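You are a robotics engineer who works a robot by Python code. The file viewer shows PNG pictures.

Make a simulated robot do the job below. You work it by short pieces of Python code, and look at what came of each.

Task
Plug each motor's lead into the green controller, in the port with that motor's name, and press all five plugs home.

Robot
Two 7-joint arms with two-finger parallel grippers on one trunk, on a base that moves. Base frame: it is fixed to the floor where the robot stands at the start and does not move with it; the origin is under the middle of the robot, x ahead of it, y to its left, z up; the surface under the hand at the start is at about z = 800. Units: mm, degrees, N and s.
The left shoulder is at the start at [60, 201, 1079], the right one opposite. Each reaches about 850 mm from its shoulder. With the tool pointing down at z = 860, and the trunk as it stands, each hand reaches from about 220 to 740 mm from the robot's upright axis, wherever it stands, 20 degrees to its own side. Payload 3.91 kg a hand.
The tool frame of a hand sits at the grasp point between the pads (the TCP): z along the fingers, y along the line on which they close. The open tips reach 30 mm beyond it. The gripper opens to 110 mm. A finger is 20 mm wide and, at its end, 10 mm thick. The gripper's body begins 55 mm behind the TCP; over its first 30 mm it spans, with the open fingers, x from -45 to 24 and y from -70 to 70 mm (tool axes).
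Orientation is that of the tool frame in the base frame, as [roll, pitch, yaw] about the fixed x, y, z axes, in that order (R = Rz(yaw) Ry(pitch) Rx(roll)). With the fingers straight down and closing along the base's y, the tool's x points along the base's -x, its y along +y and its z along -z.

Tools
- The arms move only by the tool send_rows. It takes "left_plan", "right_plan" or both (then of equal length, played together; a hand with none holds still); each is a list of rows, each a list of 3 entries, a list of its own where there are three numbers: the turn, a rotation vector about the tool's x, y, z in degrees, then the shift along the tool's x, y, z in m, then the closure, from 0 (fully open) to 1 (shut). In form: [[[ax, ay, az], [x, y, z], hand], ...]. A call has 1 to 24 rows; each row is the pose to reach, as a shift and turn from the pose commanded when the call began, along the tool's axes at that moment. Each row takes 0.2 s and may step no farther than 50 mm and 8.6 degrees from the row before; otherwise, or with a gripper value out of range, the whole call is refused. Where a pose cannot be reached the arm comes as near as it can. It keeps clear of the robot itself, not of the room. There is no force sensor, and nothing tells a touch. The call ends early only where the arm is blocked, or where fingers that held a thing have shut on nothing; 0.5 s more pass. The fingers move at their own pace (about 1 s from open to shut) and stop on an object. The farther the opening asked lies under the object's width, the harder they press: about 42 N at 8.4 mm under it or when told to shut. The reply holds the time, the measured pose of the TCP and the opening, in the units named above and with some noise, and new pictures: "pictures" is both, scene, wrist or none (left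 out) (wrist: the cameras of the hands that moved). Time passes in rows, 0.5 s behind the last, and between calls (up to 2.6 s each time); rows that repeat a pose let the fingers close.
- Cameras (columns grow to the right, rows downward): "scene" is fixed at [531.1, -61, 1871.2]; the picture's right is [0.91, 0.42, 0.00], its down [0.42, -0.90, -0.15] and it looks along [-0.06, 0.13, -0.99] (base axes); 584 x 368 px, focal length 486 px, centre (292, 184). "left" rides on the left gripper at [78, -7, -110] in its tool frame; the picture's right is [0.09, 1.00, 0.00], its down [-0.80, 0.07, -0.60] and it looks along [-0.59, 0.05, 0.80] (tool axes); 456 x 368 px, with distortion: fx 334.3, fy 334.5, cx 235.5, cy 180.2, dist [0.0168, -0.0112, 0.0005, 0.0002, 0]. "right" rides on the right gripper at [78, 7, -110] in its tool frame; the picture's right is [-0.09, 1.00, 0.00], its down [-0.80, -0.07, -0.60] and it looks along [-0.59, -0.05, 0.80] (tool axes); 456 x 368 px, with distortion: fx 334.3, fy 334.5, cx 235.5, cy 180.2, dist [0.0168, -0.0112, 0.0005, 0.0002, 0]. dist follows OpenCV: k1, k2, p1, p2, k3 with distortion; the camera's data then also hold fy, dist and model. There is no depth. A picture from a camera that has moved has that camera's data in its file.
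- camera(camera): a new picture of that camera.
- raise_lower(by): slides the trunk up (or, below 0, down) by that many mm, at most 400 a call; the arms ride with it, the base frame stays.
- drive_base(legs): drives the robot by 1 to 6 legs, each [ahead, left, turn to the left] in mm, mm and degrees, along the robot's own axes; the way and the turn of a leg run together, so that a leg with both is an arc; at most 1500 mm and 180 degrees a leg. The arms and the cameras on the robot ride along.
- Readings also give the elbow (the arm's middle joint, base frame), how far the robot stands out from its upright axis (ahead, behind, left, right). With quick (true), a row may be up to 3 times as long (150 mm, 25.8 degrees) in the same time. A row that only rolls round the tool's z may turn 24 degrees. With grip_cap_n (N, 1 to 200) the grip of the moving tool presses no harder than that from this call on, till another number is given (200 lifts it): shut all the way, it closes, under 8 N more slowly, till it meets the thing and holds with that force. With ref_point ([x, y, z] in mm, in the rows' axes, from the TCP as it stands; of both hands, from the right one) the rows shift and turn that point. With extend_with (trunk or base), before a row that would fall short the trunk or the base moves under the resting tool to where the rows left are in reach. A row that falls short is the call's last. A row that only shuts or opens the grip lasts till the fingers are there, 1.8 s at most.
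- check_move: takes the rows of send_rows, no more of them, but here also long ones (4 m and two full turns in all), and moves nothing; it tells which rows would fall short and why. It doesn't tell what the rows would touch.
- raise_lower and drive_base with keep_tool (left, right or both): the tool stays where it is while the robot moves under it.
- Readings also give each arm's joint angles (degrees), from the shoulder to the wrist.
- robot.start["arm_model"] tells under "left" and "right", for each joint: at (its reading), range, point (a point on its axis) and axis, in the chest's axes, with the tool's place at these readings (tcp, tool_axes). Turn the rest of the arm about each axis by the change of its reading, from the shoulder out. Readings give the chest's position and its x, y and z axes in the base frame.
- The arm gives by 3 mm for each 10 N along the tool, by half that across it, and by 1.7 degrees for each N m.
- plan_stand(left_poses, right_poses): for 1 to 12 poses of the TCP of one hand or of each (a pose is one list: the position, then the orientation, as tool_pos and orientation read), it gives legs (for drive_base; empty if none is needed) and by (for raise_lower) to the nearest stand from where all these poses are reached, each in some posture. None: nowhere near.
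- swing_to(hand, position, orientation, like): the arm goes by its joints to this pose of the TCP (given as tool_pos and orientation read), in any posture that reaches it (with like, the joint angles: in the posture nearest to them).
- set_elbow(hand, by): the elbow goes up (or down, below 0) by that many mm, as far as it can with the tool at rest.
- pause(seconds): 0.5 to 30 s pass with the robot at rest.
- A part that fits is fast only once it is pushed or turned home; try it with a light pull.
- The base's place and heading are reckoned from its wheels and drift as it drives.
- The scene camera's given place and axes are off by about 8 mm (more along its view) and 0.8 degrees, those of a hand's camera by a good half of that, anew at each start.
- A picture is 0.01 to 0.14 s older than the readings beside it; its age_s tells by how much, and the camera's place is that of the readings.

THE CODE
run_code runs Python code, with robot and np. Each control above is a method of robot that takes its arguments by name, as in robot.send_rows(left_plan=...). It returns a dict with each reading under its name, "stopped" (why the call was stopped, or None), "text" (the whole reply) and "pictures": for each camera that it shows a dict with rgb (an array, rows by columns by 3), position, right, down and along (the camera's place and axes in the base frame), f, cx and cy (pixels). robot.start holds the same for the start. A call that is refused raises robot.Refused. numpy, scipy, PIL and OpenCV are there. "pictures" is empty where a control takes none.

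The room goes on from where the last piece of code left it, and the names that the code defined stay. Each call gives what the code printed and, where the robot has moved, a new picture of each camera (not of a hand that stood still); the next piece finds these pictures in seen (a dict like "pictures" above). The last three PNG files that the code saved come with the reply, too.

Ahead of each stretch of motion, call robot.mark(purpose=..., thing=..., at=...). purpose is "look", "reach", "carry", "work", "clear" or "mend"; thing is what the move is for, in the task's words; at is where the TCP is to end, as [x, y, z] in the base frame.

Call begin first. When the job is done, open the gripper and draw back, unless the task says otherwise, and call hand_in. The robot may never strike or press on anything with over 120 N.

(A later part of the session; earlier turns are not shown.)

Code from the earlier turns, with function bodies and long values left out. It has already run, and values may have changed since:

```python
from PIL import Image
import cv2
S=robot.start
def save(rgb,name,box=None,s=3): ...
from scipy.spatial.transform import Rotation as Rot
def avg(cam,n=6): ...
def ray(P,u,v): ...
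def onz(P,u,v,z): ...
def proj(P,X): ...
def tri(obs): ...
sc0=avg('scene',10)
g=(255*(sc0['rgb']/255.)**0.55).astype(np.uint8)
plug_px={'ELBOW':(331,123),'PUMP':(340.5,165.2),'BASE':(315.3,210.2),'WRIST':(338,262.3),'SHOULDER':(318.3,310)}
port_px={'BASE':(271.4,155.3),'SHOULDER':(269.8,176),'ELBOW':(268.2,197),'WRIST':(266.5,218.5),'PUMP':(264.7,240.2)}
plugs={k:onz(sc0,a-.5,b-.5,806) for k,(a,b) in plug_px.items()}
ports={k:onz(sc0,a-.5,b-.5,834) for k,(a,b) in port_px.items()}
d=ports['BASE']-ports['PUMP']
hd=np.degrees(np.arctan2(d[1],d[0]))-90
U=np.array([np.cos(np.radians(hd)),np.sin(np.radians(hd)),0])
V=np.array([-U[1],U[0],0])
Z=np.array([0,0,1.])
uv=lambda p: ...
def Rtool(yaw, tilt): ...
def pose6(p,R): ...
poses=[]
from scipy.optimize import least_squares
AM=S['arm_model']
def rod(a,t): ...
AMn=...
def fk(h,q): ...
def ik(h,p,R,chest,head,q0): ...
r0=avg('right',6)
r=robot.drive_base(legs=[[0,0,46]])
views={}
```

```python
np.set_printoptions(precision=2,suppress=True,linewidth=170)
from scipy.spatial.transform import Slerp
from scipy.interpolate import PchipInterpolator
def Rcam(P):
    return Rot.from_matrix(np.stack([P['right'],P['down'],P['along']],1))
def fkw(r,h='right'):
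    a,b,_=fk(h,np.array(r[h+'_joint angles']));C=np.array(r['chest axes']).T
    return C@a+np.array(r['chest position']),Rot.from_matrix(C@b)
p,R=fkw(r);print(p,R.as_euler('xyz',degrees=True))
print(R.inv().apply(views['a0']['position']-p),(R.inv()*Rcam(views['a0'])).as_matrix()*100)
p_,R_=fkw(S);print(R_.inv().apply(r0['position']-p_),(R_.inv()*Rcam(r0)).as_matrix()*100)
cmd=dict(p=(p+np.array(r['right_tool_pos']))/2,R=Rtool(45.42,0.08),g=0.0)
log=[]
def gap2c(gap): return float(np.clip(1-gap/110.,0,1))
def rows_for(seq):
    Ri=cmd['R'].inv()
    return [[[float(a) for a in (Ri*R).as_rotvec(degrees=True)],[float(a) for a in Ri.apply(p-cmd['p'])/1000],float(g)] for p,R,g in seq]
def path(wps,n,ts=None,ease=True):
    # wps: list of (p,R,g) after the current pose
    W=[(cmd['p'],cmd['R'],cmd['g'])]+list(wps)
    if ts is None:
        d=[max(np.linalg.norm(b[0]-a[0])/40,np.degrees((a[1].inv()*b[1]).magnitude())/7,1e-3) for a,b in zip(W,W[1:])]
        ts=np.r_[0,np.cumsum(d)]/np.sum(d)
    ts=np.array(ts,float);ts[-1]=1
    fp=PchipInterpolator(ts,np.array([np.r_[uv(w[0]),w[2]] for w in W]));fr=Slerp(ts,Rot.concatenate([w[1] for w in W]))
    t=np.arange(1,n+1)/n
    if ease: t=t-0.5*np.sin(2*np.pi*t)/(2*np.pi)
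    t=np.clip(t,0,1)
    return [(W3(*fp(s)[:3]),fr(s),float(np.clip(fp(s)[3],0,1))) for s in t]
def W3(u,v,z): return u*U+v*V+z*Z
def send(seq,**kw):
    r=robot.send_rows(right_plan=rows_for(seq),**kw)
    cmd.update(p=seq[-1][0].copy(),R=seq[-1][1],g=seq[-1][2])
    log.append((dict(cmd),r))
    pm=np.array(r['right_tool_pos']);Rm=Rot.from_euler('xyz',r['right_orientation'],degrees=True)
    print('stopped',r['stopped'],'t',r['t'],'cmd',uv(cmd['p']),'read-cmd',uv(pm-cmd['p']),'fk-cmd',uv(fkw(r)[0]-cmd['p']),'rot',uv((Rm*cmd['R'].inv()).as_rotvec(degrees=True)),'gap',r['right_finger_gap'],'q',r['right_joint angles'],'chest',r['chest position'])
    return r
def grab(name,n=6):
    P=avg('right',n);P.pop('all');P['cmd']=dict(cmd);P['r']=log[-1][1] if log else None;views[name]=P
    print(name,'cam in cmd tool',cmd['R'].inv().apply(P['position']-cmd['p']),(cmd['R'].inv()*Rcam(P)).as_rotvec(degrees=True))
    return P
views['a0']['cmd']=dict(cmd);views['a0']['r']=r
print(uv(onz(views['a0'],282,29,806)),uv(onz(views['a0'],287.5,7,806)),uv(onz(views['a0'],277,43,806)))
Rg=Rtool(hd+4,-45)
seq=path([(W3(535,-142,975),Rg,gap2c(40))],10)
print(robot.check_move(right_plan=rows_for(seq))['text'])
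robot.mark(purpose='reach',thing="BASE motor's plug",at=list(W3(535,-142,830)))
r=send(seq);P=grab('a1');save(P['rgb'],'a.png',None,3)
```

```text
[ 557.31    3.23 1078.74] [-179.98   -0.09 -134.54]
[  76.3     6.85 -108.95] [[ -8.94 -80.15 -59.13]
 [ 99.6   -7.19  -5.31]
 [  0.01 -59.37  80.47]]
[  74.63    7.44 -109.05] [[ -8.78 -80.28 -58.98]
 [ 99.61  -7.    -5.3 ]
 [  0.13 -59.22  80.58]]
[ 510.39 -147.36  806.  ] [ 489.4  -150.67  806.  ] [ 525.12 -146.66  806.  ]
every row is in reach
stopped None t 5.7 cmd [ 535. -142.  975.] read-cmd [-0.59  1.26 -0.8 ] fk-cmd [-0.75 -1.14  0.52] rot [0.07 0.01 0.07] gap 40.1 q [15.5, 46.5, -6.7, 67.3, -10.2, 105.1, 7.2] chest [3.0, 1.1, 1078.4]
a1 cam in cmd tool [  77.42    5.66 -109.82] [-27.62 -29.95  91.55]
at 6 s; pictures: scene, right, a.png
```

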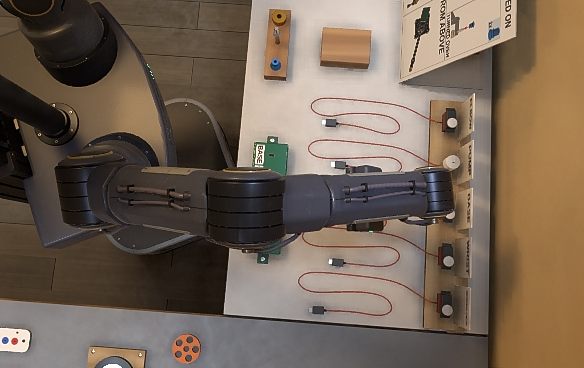

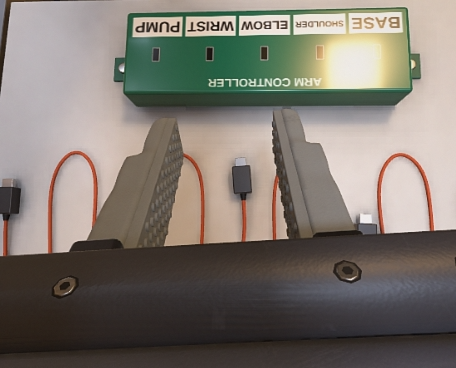

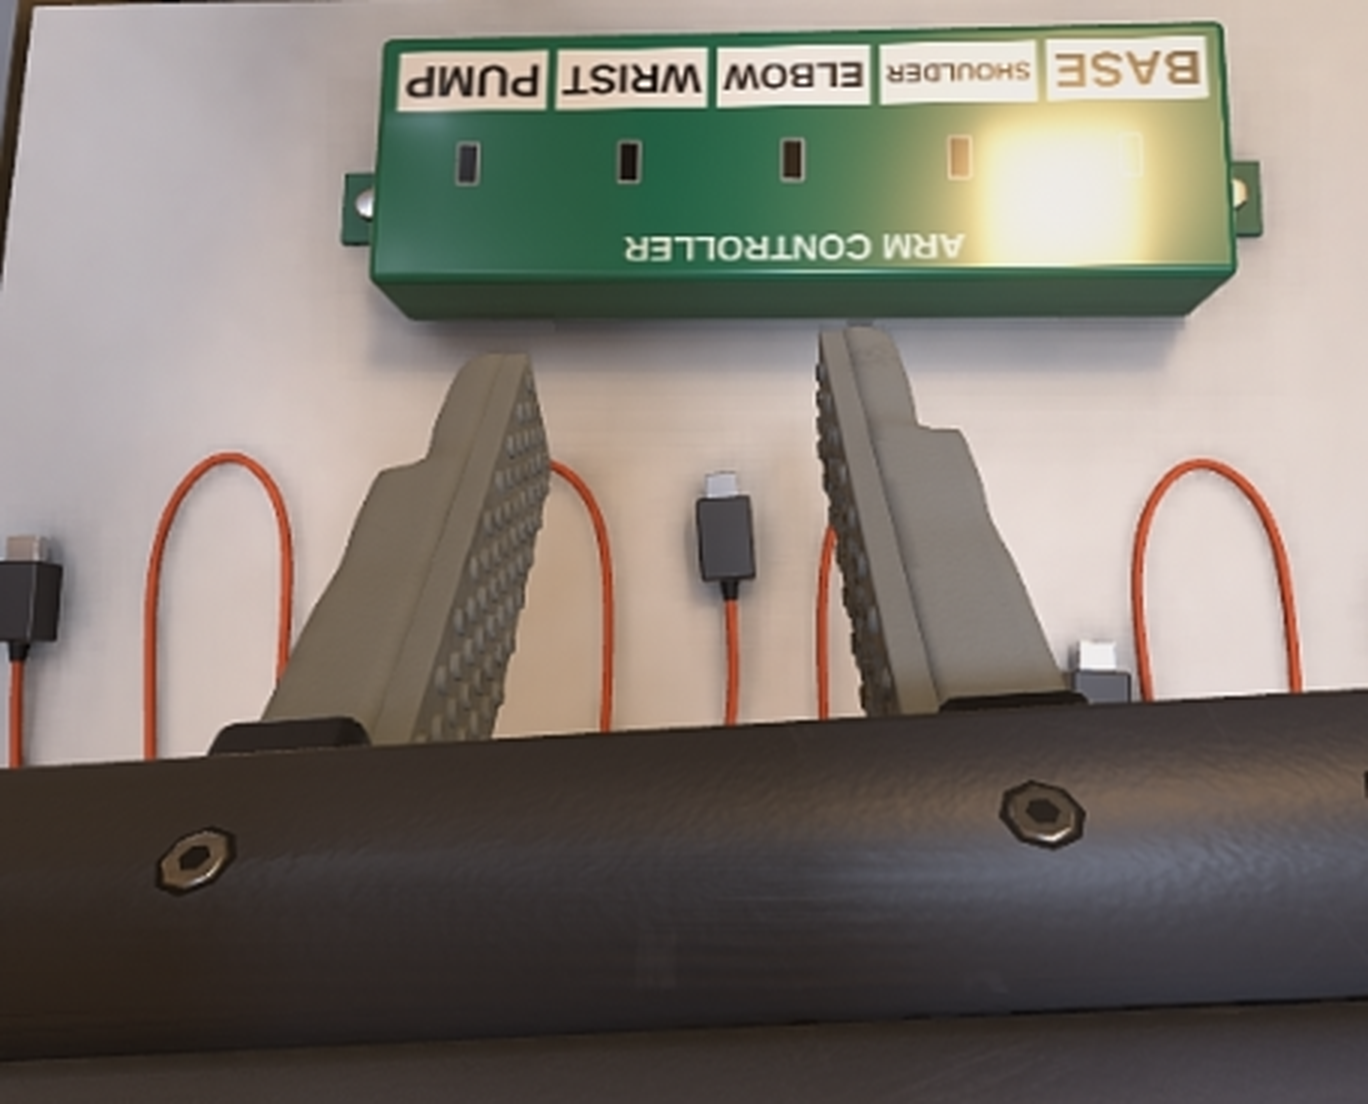

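```python
from PIL import ImageDraw
def zoom(rgb,box,s=8,pts=None,lines=None,grid=10,gamma=1.0):
    a=(255*(rgb/255.)**gamma).astype(np.uint8)
    im=Image.fromarray(a).crop(box);im=im.resize((im.width*s,im.height*s),Image.BICUBIC);d=ImageDraw.Draw(im)
    T=lambda u,v:((u-box[0]+.5)*s,(v-box[1]+.5)*s)
    if grid:
        for u in range(-(-box[0]//grid)*grid,box[2],grid):
            x=T(u,0)[0];d.line([(x,0),(x,8)],fill='yellow');d.text((x+2,8),str(u),fill='yellow')
            for v in range(-(-box[1]//grid)*grid,box[3],grid):
                y=T(0,v)[1];d.rectangle([x-1,y-1,x,y],fill='cyan')
        for v in range(-(-box[1]//grid)*grid,box[3],grid):
            y=T(0,v)[1];d.line([(0,y),(8,y)],fill='yellow');d.text((10,y-5),str(v),fill='yellow')
    for p in (pts if pts is not None else []):
        x,y=T(*p);d.ellipse([x-3,y-3,x+3,y+3],outline='red')
    for a,b in (lines or []): d.line([T(*a),T(*b)],fill='lime')
    return im
def sheet(ims,name):
    w=sum(i.width for i in ims);h=max(i.height for i in ims);o=Image.new('RGB',(w,h));x=0
    for i in ims:o.paste(i,(x,0));x+=i.width
    o.save(name)
a0,a1=views['a0'],views['a1']
CT=dict(position=np.array([78,7,-110.]),right=np.array([-.088,.9961,0]),down=np.array([-.802,-.0708,-.593]),along=np.array([-.5908,-.0522,.805]),f=334.3,fy=334.5,cx=235.5,cy=180.2,dist=a1['dist'])
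def fpts(gap): return np.array([[x,y*gap/2,30] for x in(10,-10) for y in(-1,1)])
sheet([zoom(a0['rgb'],(60,105,130,175),10,proj(CT,fpts(110))),zoom(a0['rgb'],(330,90,400,160),10,proj(CT,fpts(110)))],'a.png')
sheet([zoom(a1['rgb'],(140,100,210,170),10,proj(CT,fpts(40))),zoom(a1['rgb'],(250,95,320,165),10,proj(CT,fpts(40)))],'b.png')
sheet([zoom(a0['rgb'],(260,0,305,55),14,gamma=.7),zoom(a1['rgb'],(220,150,265,205),14,gamma=.7)],'c.png')
```

```text
at 6 s; pictures: a.png, b.png, c.png
```

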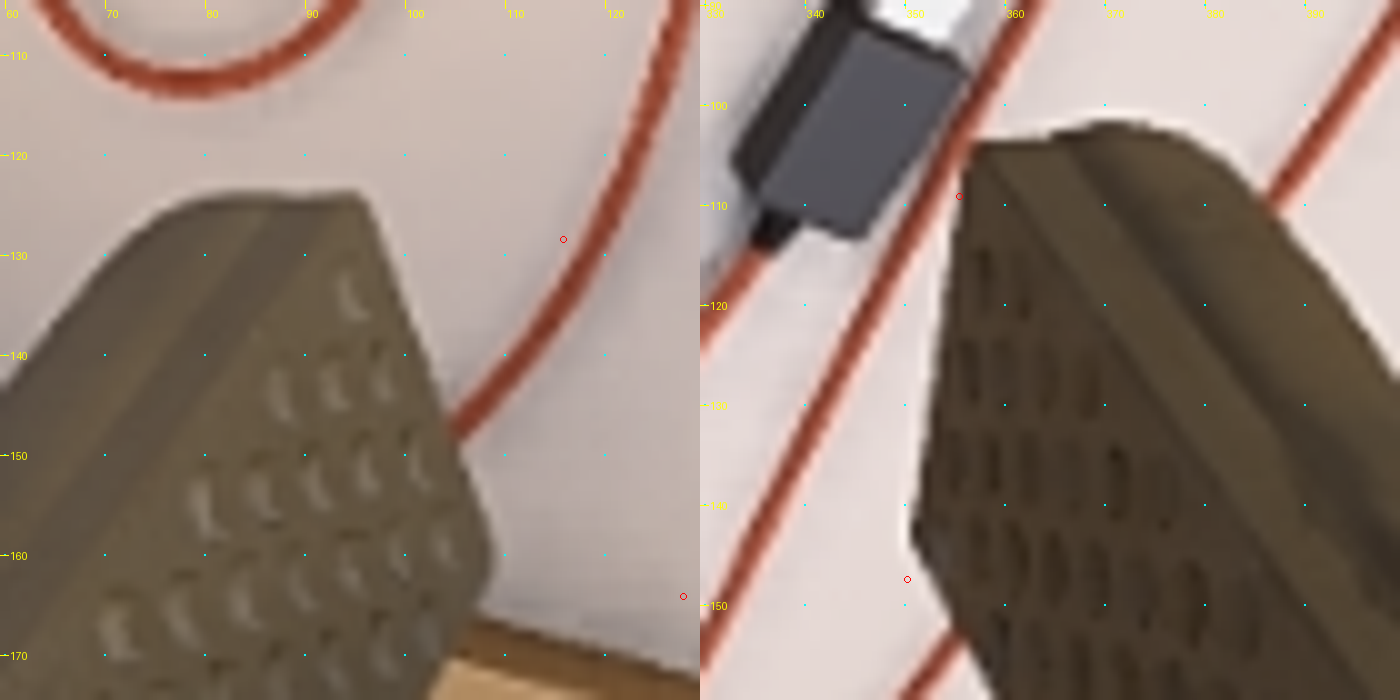

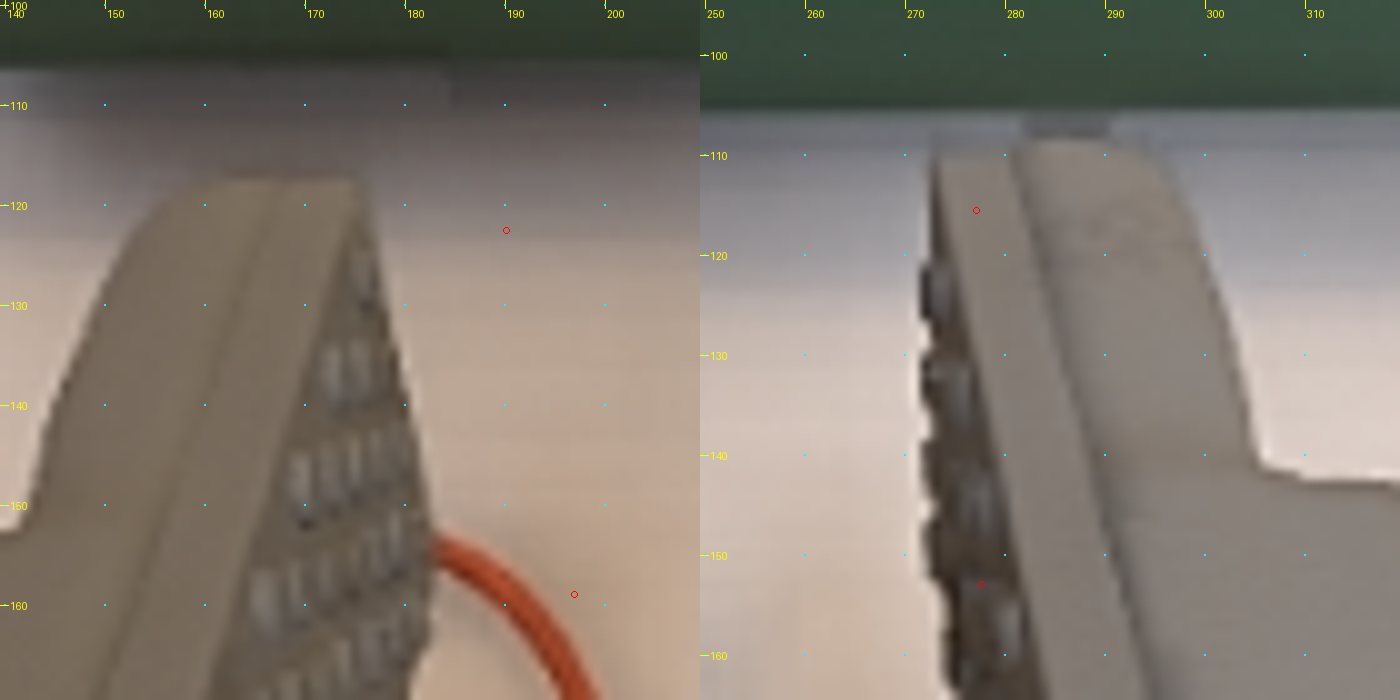

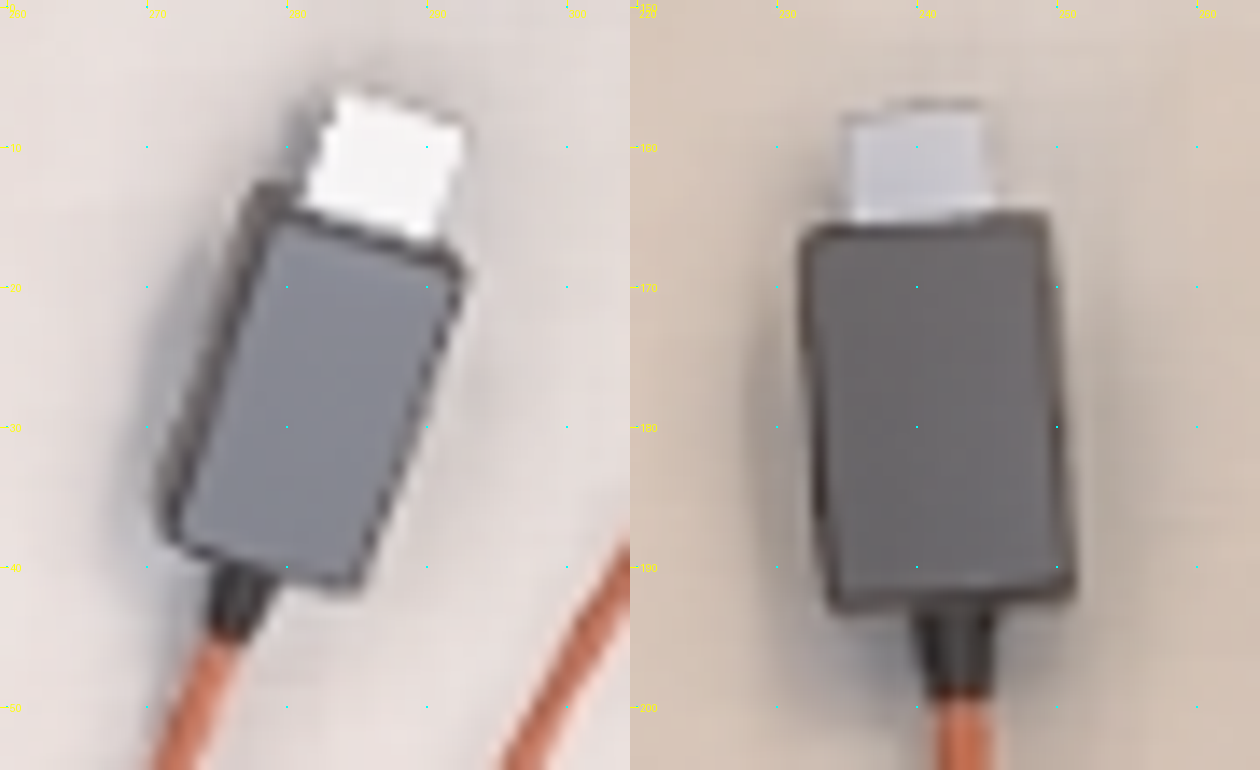

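```python
Rc0=Rot.from_matrix(np.stack([CT['right'],CT['down'],CT['along']],1))
def mkcam(p,R):
    M=R.as_matrix();return dict(position=np.array(p),right=M[:,0],down=M[:,1],along=M[:,2],f=334.3,fy=334.5,cx=235.5,cy=180.2,dist=CT['dist'])
fobs=[(109.9,1,-1,95.6,123.8),(109.9,1,1,356.6,103.7),(109.9,-1,-1,109.2,161),(109.9,-1,1,350.5,143),(40.1,1,-1,175.6,117.3),(40.1,1,1,272.7,109.8)]
def fres(he,nub,hw,tz=30):
    C=mkcam(CT['position']+he[:3],Rc0*Rot.from_rotvec(he[3:6],degrees=True))
    return np.concatenate([proj(C,[sx*hw,sy*(g/2+nub),tz])[0]-[u,v] for g,sx,sy,u,v in fobs])
s=least_squares(lambda x:np.r_[fres(x[:6],x[6],x[7])/.3,x[3:6]/.45],np.r_[np.zeros(6),.8,10]);print(s.x,s.fun*.3)
he=s.x[:6]
def cam_of(c,h=None):
    h=he if h is None else h
    return mkcam(c['p']+c['R'].apply(CT['position']+h[:3]),c['R']*Rc0*Rot.from_rotvec(h[3:6],degrees=True))
C0,C1=cam_of(a0['cmd']),cam_of(a1['cmd'])
for n,a,b in [('FR',(293,18),(249.2,164.6)),('BR',(285.2,42.2),(251.5,192.3)),('FL',(279,13.6),(231.5,165.7)),('BL',(271.5,38.2),(233.4,193.4)),('tipR',(292.8,8.5),(244.8,157)),('tipL',(283.8,5.7),(234.7,157.6)),('relief',(275.7,45.2),(243.3,199.3)),('pumptipL',(348.8,84.2),(358.8,213.3)),('ctl',(447.5,13),(393.5,105))]:
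    X,e=tri([(C0,*a),(C1,*b)]);X2,e2=tri([(a0,*a),(a1,*b)]);print(n,uv(X),round(e[0],2),uv(X2),round(e2[0],2))
for u,v in [(155.5,54),(209.2,53.5),(263.7,52.8),(319.5,52)]: print(uv(onz(C1,u,v,834)))
```

```text
[-7.06  2.17  8.62 -0.07  0.52 -0.1   0.72  9.59] [ 0.01 -0.1  -0.18 -0.36  0.01 -0.17  0.22  0.19 -0.02  0.26 -0.03  0.18 -0.05  0.34 -0.07]
FR [ 499.17 -135.2   807.5 ] 0.14 [ 497.26 -140.64  803.71] 0.22
BR [ 523.42 -132.9   807.03] 0.19 [ 522.54 -138.25  801.96] 0.63
FL [ 500.23 -150.62  808.58] 0.01 [ 498.3  -156.68  805.24] 0.53
BL [ 524.48 -148.52  808.33] 0.3 [ 523.56 -154.56  803.79] 0.91
tipR [ 491.73 -138.97  805.44] 0.1 [ 489.53 -144.57  802.04] 0.48
tipL [ 492.35 -148.24  805.06] 0.22 [ 490.14 -154.22  801.87] 0.24
relief [ 529.67 -140.43  805.29] 0.27 [ 529.04 -146.14  800.09] 0.25
pumptipL [541.31 -41.46 801.48] 0.86 [541.9  -41.95 792.89] 1.35
ctl [446.04  -5.86 819.37] 7.69 [442.96  -6.33 816.18] 7.03
[ 408.14 -214.8   834.  ]
[ 408.63 -168.75  834.  ]
[ 409.01 -122.81  834.  ]
[409.39 -76.68 834.  ]
at 6 s; pictures: none, as the robot has not moved
```

```python
CORN=np.array([-10,0,30.])
def dirv(a): return np.cos(np.radians(a))*U+np.sin(np.radians(a))*V
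def grasp_pose(cu,cv,a,zc,back=5.3,tilt=-45):
    R=Rtool(hd+a,tilt);return W3(cu,cv,zc)+back*dirv(a)-R.apply(CORN),R
pg,Rg=grasp_pose(511.8,-141.8,5.2,801.3);print(uv(pg))
robot.mark(purpose='reach',thing="BASE motor's plug",at=list(pg))
r=send(path([(pg+22*Z,Rg,gap2c(28))],6));P=grab('a2');save(P['rgb'],'a.png',None,3)
zoom(P['rgb'],(170,80,290,190),10,gamma=.7).save('b.png')
```

```text
[ 531.16 -140.04  829.58]
stopped None t 7.3 cmd [ 531.16 -140.04  851.58] read-cmd [-1.33  1.04  2.22] fk-cmd [-3.44 -0.11  0.48] rot [-0.04  0.4  -0.26] gap 27.7 q [18.9, 59.3, -7.3, 67.1, -11.1, 92.4, 5.8] chest [1.5, 0.8, 1078.0]
a2 cam in cmd tool [  77.73    7.36 -110.52] [-27.3  -29.73  91.74]
at 7 s; pictures: scene, right, a.png, b.png
```

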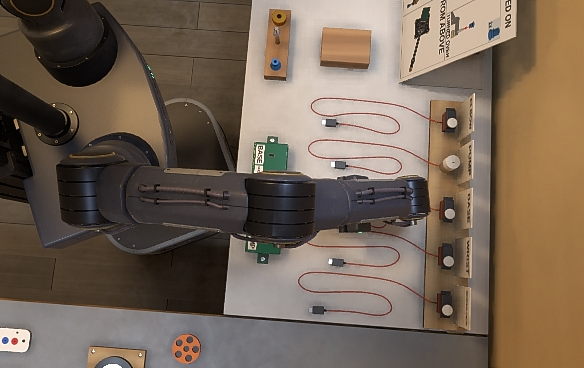

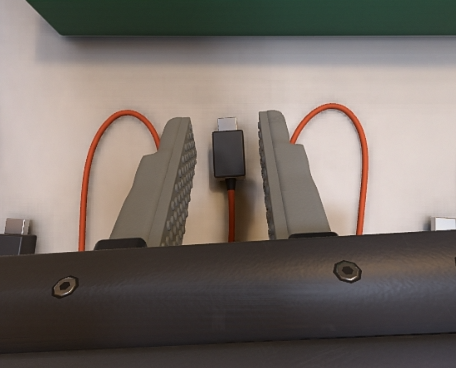

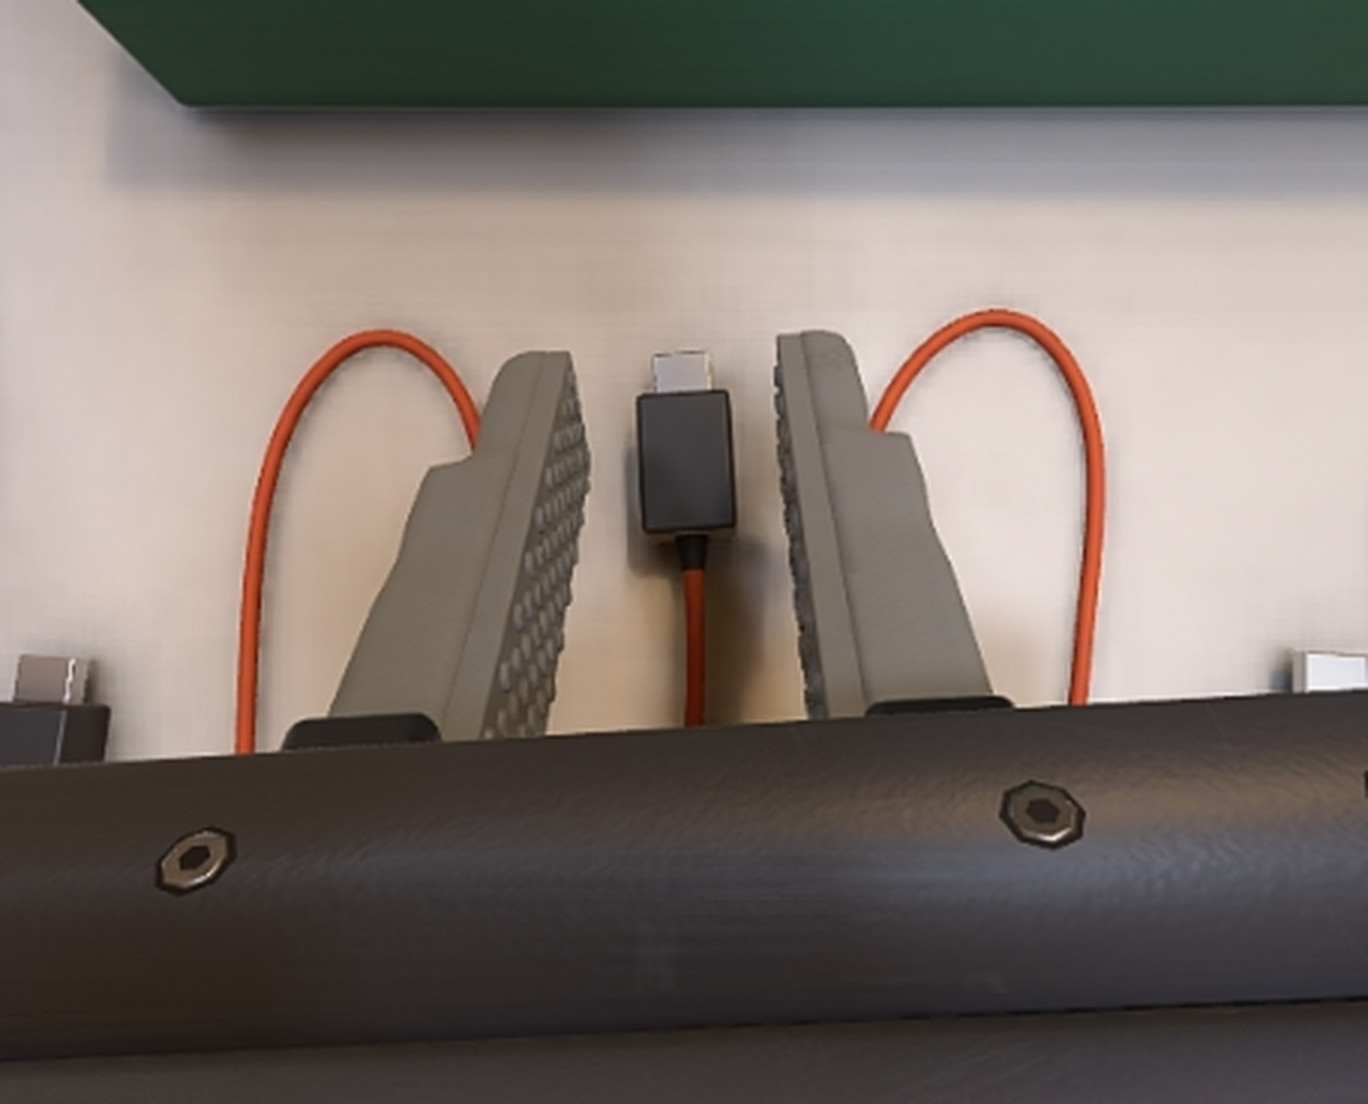

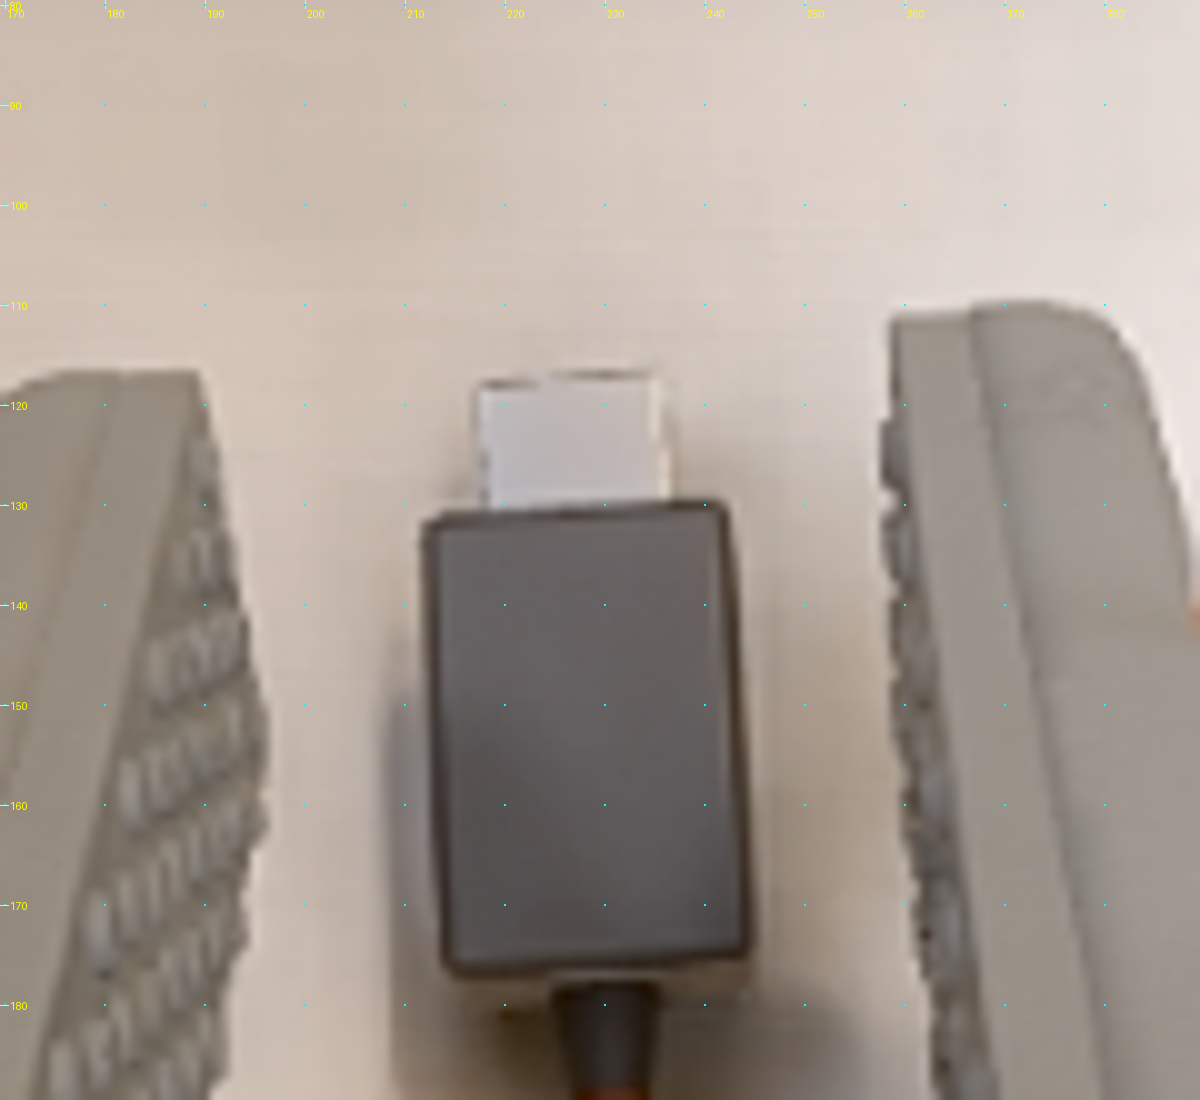

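```python
from scipy import ndimage as ndi
from scipy.spatial import cKDTree
a2=views['a2'];C2=cam_of(a2['cmd'])
for n,a,b,c in [('FR',(293,18),(249.2,164.6),(242.4,129.2)),('BR',(285.2,42.2),(251.5,192.3),(245,175.8)),('FL',(279,13.6),(231.5,165.7),(211.5,130.9)),('BL',(271.5,38.2),(233.4,193.4),(213.8,177.6)),('tipR',(292.8,8.5),(244.8,157),(235.8,116.4)),('tipL',(283.8,5.7),(234.7,157.6),(217,117.6))]:
    X,e=tri([(C0,*a),(C1,*b),(C2,*c)]);print(n,uv(X),np.array(e))
def cable_pts(rgb):
    f=rgb.astype(float);red=np.clip(f[...,0]-f[...,1]-28,0,None)*(f[...,0]>1.45*f[...,1])
    s=1.6;g=lambda o:ndi.gaussian_filter(red,s,order=o)
    gx,gy,xx,xy,yy=g((0,1)),g((1,0)),g((0,2)),g((1,1)),g((2,0));out=[]
    for y,x in zip(*np.nonzero(g((0,0))>15)):
        w,v=np.linalg.eigh([[xx[y,x],xy[y,x]],[xy[y,x],yy[y,x]]]);n=v[:,0]
        if w[0]>-1.5 or abs(w[1])>.25*abs(w[0]):continue
        t=-(gx[y,x]*n[0]+gy[y,x]*n[1])/w[0]
        if abs(t*n[0])<=.5 and abs(t*n[1])<=.5 and 4<x<rgb.shape[1]-5 and y>4: out.append([x+t*n[0],y+t*n[1],*n])
    return np.array(out)
KK=np.array([[334.3,0,235.5],[0,334.5,180.2],[0,0,1]])
def onzs(C,px,z):
    n=cv2.undistortPoints(np.array(px,float)[:,None,:2].copy(),KK,C['dist'])[:,0]
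    d=n[:,:1]*C['right']+n[:,1:]*C['down']+C['along'];return C['position']+d*((z-C['position'][2])/d[:,2:])
cp=[cable_pts(a['rgb']) for a in(a0,a1,a2)];print([len(c) for c in cp])
def pert(c,d): return dict(p=c['p']+W3(*d[:3]),R=Rot.from_rotvec(W3(*d[3:6]),degrees=True)*c['R'])
x=np.r_[801.5,np.zeros(18)];trees=[cKDTree(c[:,:2]) for c in cp]
for it in range(4):
    Cs=[cam_of(pert(a['cmd'],x[1+6*i:7+6*i])) for i,a in enumerate((a0,a1,a2))];M=[]
    for i,j in[(1,0),(2,0),(2,1)]:
        q=proj(Cs[j],onzs(Cs[i],cp[i],x[0]));d,k=trees[j].query(q);m=d<(4 if it<2 else 1.5);M.append((i,j,m,k[m]))
    def f(x):
        Cs=[cam_of(pert(a['cmd'],x[1+6*i:7+6*i])) for i,a in enumerate((a0,a1,a2))];o=[]
        for i,j,m,k in M:
            q=proj(Cs[j],onzs(Cs[i],cp[i][m],x[0]));o.append(((q-cp[j][k,:2])*cp[j][k,2:]).sum(1)/.5)
        return np.r_[np.concatenate(o),x[1:]/np.tile([.6,.6,.6,.2,.2,.2],3)]
    s=least_squares(f,x,loss='soft_l1');x=s.x;print(x[0],np.std(s.fun[:-18])*.5,len(s.fun))
print(x[1:].reshape(3,6))
```

```text
FR [ 499.49 -135.28  805.7 ] [0.34 0.76 0.92]
BR [ 523.89 -133.12  805.88] [0.73 0.49 1.11]
FL [ 500.7  -150.92  806.95] [0.66 0.79 1.31]
BL [ 525.09 -148.81  807.16] [0.94 0.54 1.34]
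tipR [ 491.98 -139.06  803.72] [0.53 0.56 0.86]
tipL [ 492.71 -148.61  803.98] [0.4  0.86 1.21]
[1925, 595, 480]
800.6802189154465 0.2475363802637036 919
800.7716664809499 0.2653890960425618 906
800.7471426252491 0.22825879176738806 873
800.744477455221 0.2283316859618216 873
[[ 0.25 -0.14  0.11 -0.05 -0.14 -0.02]
 [ 0.38 -0.39 -0.13 -0.09 -0.04  0.  ]
 [-1.39  0.74  0.02 -0.68 -0.03 -0.01]]
at 7 s; pictures: none, as the robot has not moved
```

```python
q=np.array([uv(onz(C2,*c,807.3)) for c in[(242.4,129.2),(245,175.8),(211.5,130.9),(213.8,177.6)]]);c=q.mean(0);d=q[1]-q[0]+q[3]-q[2];a=np.degrees(np.arctan2(d[1],d[0]));print(q,c,a)
pg,Rg=grasp_pose(c[0],c[1],a,800.6)
r=send(path([(pg,Rg,gap2c(28))],3));P=grab('a3');save(P['rgb'],'a.png',None,3)
zoom(P['rgb'],(170,80,290,190),10,gamma=.7).save('b.png')
```

```text
[[ 500.79 -135.7   807.3 ]
 [ 525.01 -133.76  807.3 ]
 [ 501.9  -151.63  807.3 ]
 [ 526.25 -149.51  807.3 ]] [ 513.49 -142.65  807.3 ] 4.780643052780049
stopped None t 8.3 cmd [ 532.86 -141.03  828.88] read-cmd [-2.77 -0.1   0.12] fk-cmd [-2.67 -0.85  0.94] rot [-0.03  0.4   0.16] gap 27.7 q [19.8, 62.2, -7.5, 65.3, -11.2, 90.9, 5.4] chest [1.5, 0.8, 1078.0]
a3 cam in cmd tool [  78.49    6.48 -109.48] [-27.15 -29.88  91.41]
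at 8 s; pictures: scene, right, a.png, b.png
```

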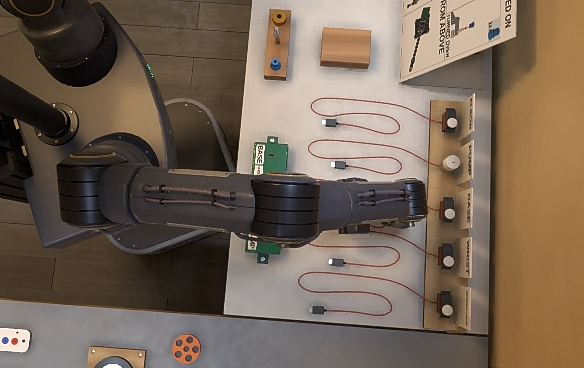

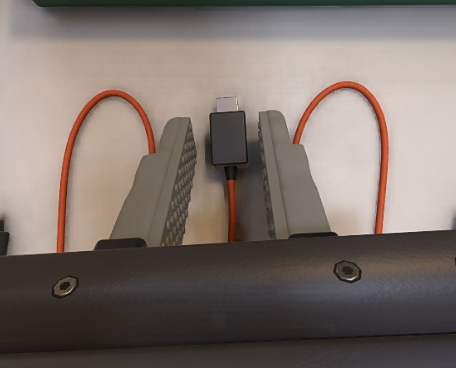

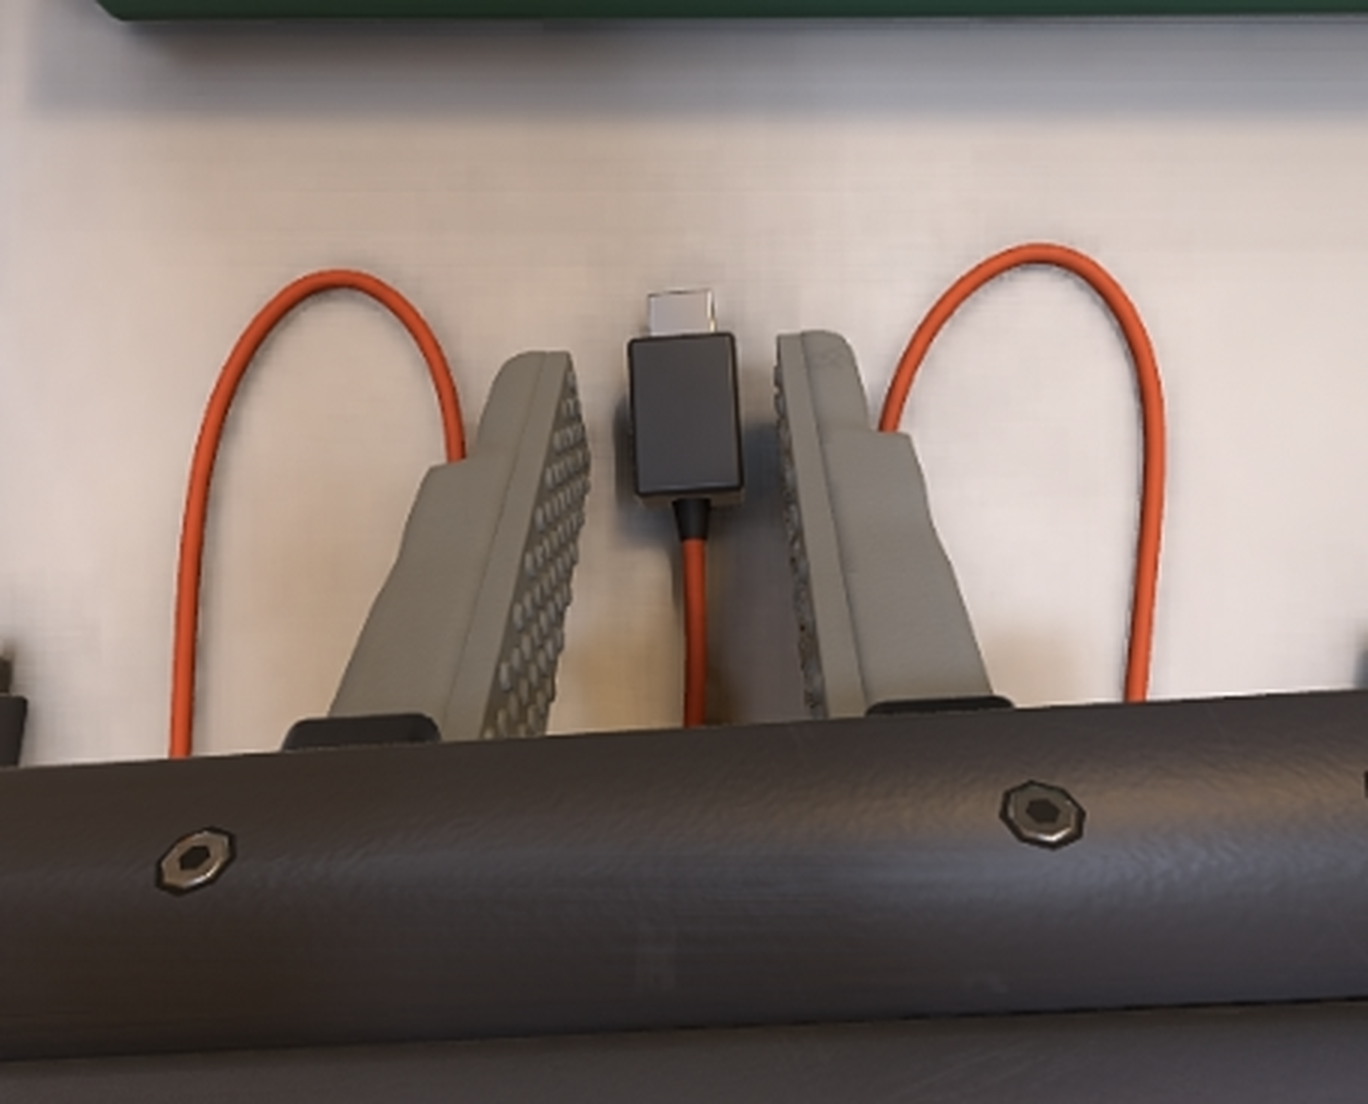

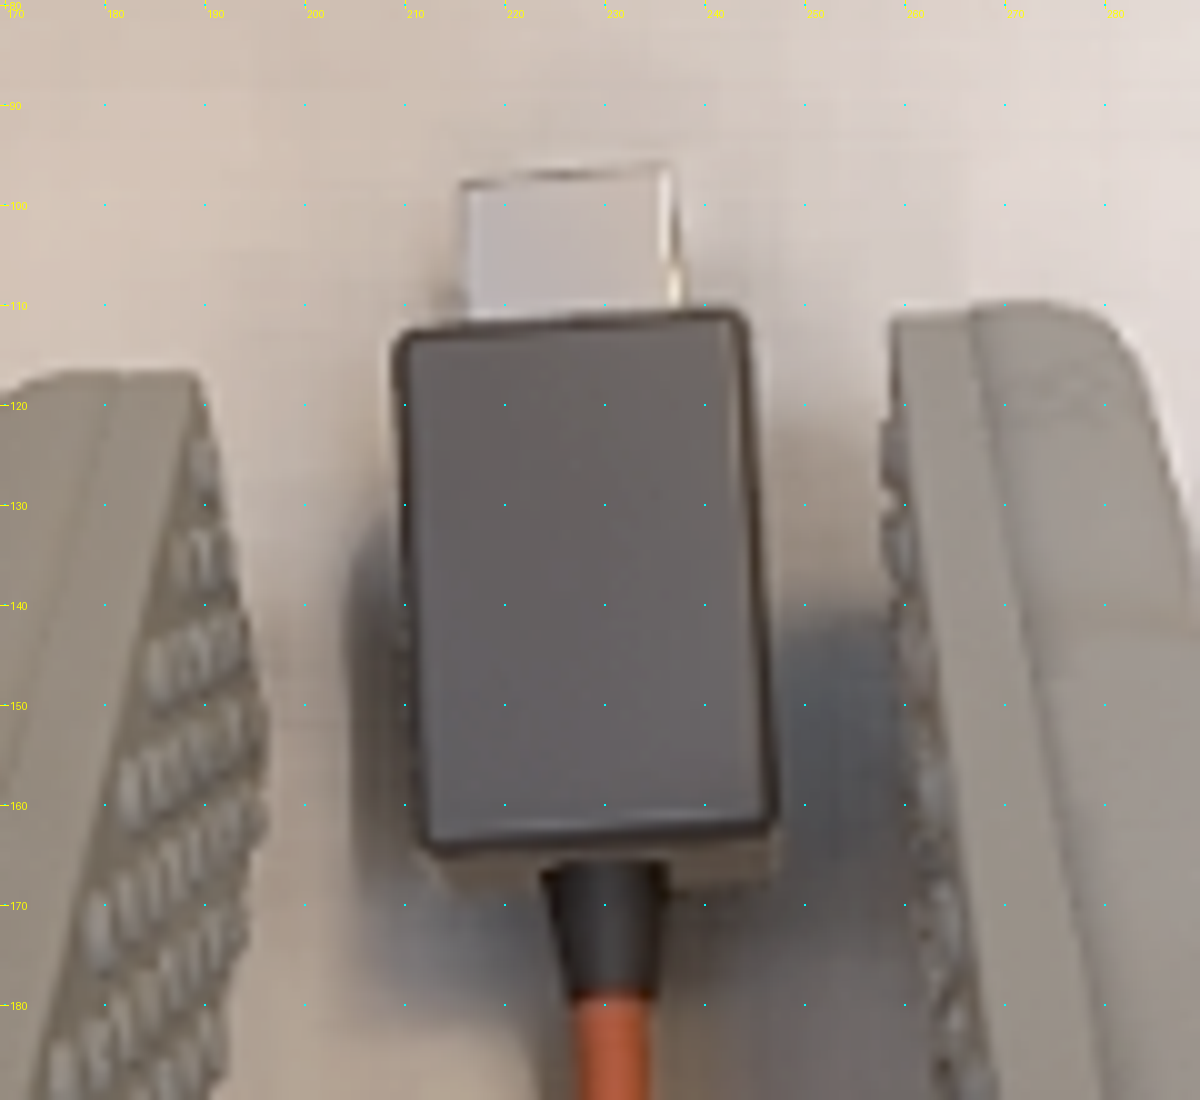

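```python
a3=views['a3'];VS=[a0,a1,a2,a3]
cp=[cable_pts(a['rgb']) for a in VS]
def bundle(VS,cp,pairs,z0=801,sig=(.6,.15),free_he=True):
    n=len(VS);x=np.r_[z0,np.zeros(6*n),he,.72,9.6];trees=[cKDTree(c[:,:2]) for c in cp]
    cams=lambda x:[cam_of(pert(a['cmd'],x[1+6*i:7+6*i]),x[-8:-2]) for i,a in enumerate(VS)]
    for it in range(4):
        Cs=cams(x);M=[]
        for i,j in pairs:
            X=onzs(Cs[i],cp[i],x[0]);q=proj(Cs[j],X);d,k=trees[j].query(q)
            near=np.min([np.linalg.norm((X-(p+45*U))[:,:2]@np.stack([U[:2]/55,V[:2]/14],1),axis=1) for p in plugs.values()],0)<1
            m=(d<(4 if it<2 else 1.2))&~near&(X@U<700);M.append((i,j,m,k[m]))
        def f(x):
            Cs=cams(x);o=[]
            for i,j,m,k in M:
                q=proj(Cs[j],onzs(Cs[i],cp[i][m],x[0]));o.append(((q-cp[j][k,:2])*cp[j][k,2:]).sum(1)/.5)
            return np.r_[np.concatenate(o),x[1:-8]/np.tile([sig[0]]*3+[sig[1]]*3,n),fres(x[-8:-2],x[-2],x[-1])/.3,x[-5:-2]/.45]
        s=least_squares(f,x,loss='soft_l1');x=s.x
    print(x[0],np.std(s.fun[:-40])*.5,len(s.fun));print(x[1:-8].reshape(n,6),x[-8:]);return x,cams(x)
xb,Cs=bundle(VS,cp,[(1,0),(2,0),(2,1),(3,0),(3,1),(3,2)])
def box_lines(c,R,d):
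    P=[c+R.apply(np.array([i,j,k])*d/2) for i in(-1,1) for j in(-1,1) for k in(-1,1)]
    return [(P[a],P[b]) for a in range(8) for b in range(a) if bin(a^b).count('1')==1]
sheet([zoom(a1['rgb'],(0,170,40,225),14,gamma=.6),zoom(a0['rgb'],(405,85,445,130),14,gamma=.6),zoom(a2['rgb'],(0,210,40,260),14,gamma=.6)],'a.png')
for n,*o in [('FR',(293,18),(249.2,164.6),(242.4,129.2),(244.3,110)),('BR',(285.2,42.2),(251.5,192.3),(245,175.8),(247.4,163)),('FL',(279,13.6),(231.5,165.7),(211.5,130.9),(208.5,112.2)),('BL',(271.5,38.2),(233.4,193.4),(213.8,177.6),(211.4,165.4)),('tipR',(292.8,8.5),(244.8,157),(235.8,116.4),(237.3,95.9)),('tipL',(283.8,5.7),(234.7,157.6),(217,117.6),(215.3,97.6))]:
    X,e=tri([(C,*a) for C,a in zip(Cs,o)]);print(n,uv(X),np.array(e))
c3=pert(a3['cmd'],xb[19:25]);print('corner',uv(c3['p']+c3['R'].apply([-9.6,0,30])))
```

```text
800.1498265955155 0.1393045375132491 1713
[[ 0.12 -0.01  0.08 -0.09 -0.05  0.03]
 [ 0.44 -0.21 -0.06  0.03 -0.06 -0.02]
 [-0.37  0.41 -0.1  -0.01  0.05 -0.2 ]
 [-0.16 -0.13  0.08  0.02 -0.01  0.15]] [-6.32  2.28  9.16 -0.42  0.5  -0.09  0.69  9.61]
FR [ 500.84 -135.23  808.19] [0.23 0.08 0.08 0.15]
BR [ 524.95 -133.2   808.77] [0.22 0.27 0.1  0.14]
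FL [ 502.03 -150.8   809.03] [0.18 0.18 0.13 0.2 ]
BL [ 526.15 -148.71  809.42] [0.41 0.19 0.14 0.08]
tipR [ 493.39 -138.87  805.95] [0.09 0.34 0.06 0.38]
tipL [ 494.12 -148.46  806.07] [0.11 0.32 0.17 0.08]
corner [ 518.33 -142.39  800.96]
at 8 s; pictures: a.png
```

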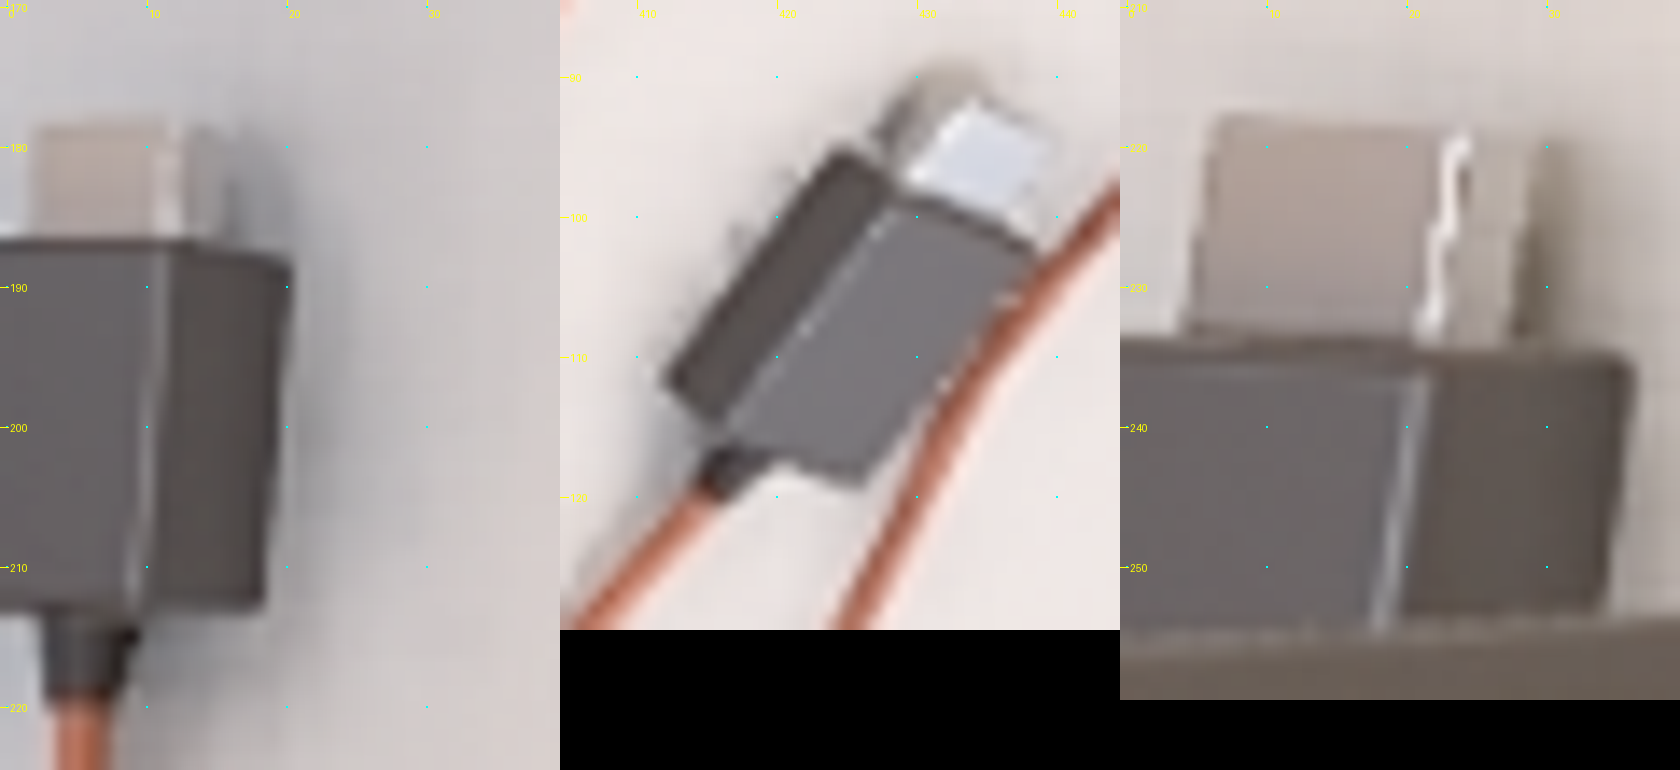

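```python
he=xb[-8:-2].copy()
pg=cmd['p']+W3(0,.6,-.8)
r=send([(pg,Rg,gap2c(22)),(pg,Rg,1.0),(pg,Rg,1.0)]);P=grab('a4')
sheet([zoom(P['rgb'],(180,80,280,190),10,gamma=.7)],'b.png')
C1=Cs[1]
for u,v in [(155.5,54),(209.2,53.5),(263.7,52.8),(319.5,52)]: print(uv(onz(C1,u,v,834)))
print(uv(onz(C1,230,105.8,798.4)),[uv(onz(C1,230,90.5,z)) for z in (830,834,838)])
```

```text
stopped None t 9.7 cmd [ 532.86 -140.43  828.08] read-cmd [-3.04  0.26 -0.28] fk-cmd [-3.19 -0.91  1.58] rot [-0.07 -0.01 -0.27] gap 14.8 q [19.8, 61.9, -7.5, 65.8, -11.0, 90.3, 5.8] chest [1.5, 0.8, 1078.0]
a4 cam in cmd tool [  78.96    5.61 -110.01] [-27.72 -30.17  91.88]
[ 409.96 -214.65  834.  ]
[ 410.45 -168.77  834.  ]
[ 410.83 -123.    834.  ]
[411.21 -77.03 834.  ]
[ 443.15 -153.37  798.4 ] [array([ 441.65, -151.19,  830.  ]), array([ 443.35, -150.89,  834.  ]), array([ 445.05, -150.6 ,  838.  ])]
at 10 s; pictures: scene, right, b.png
```

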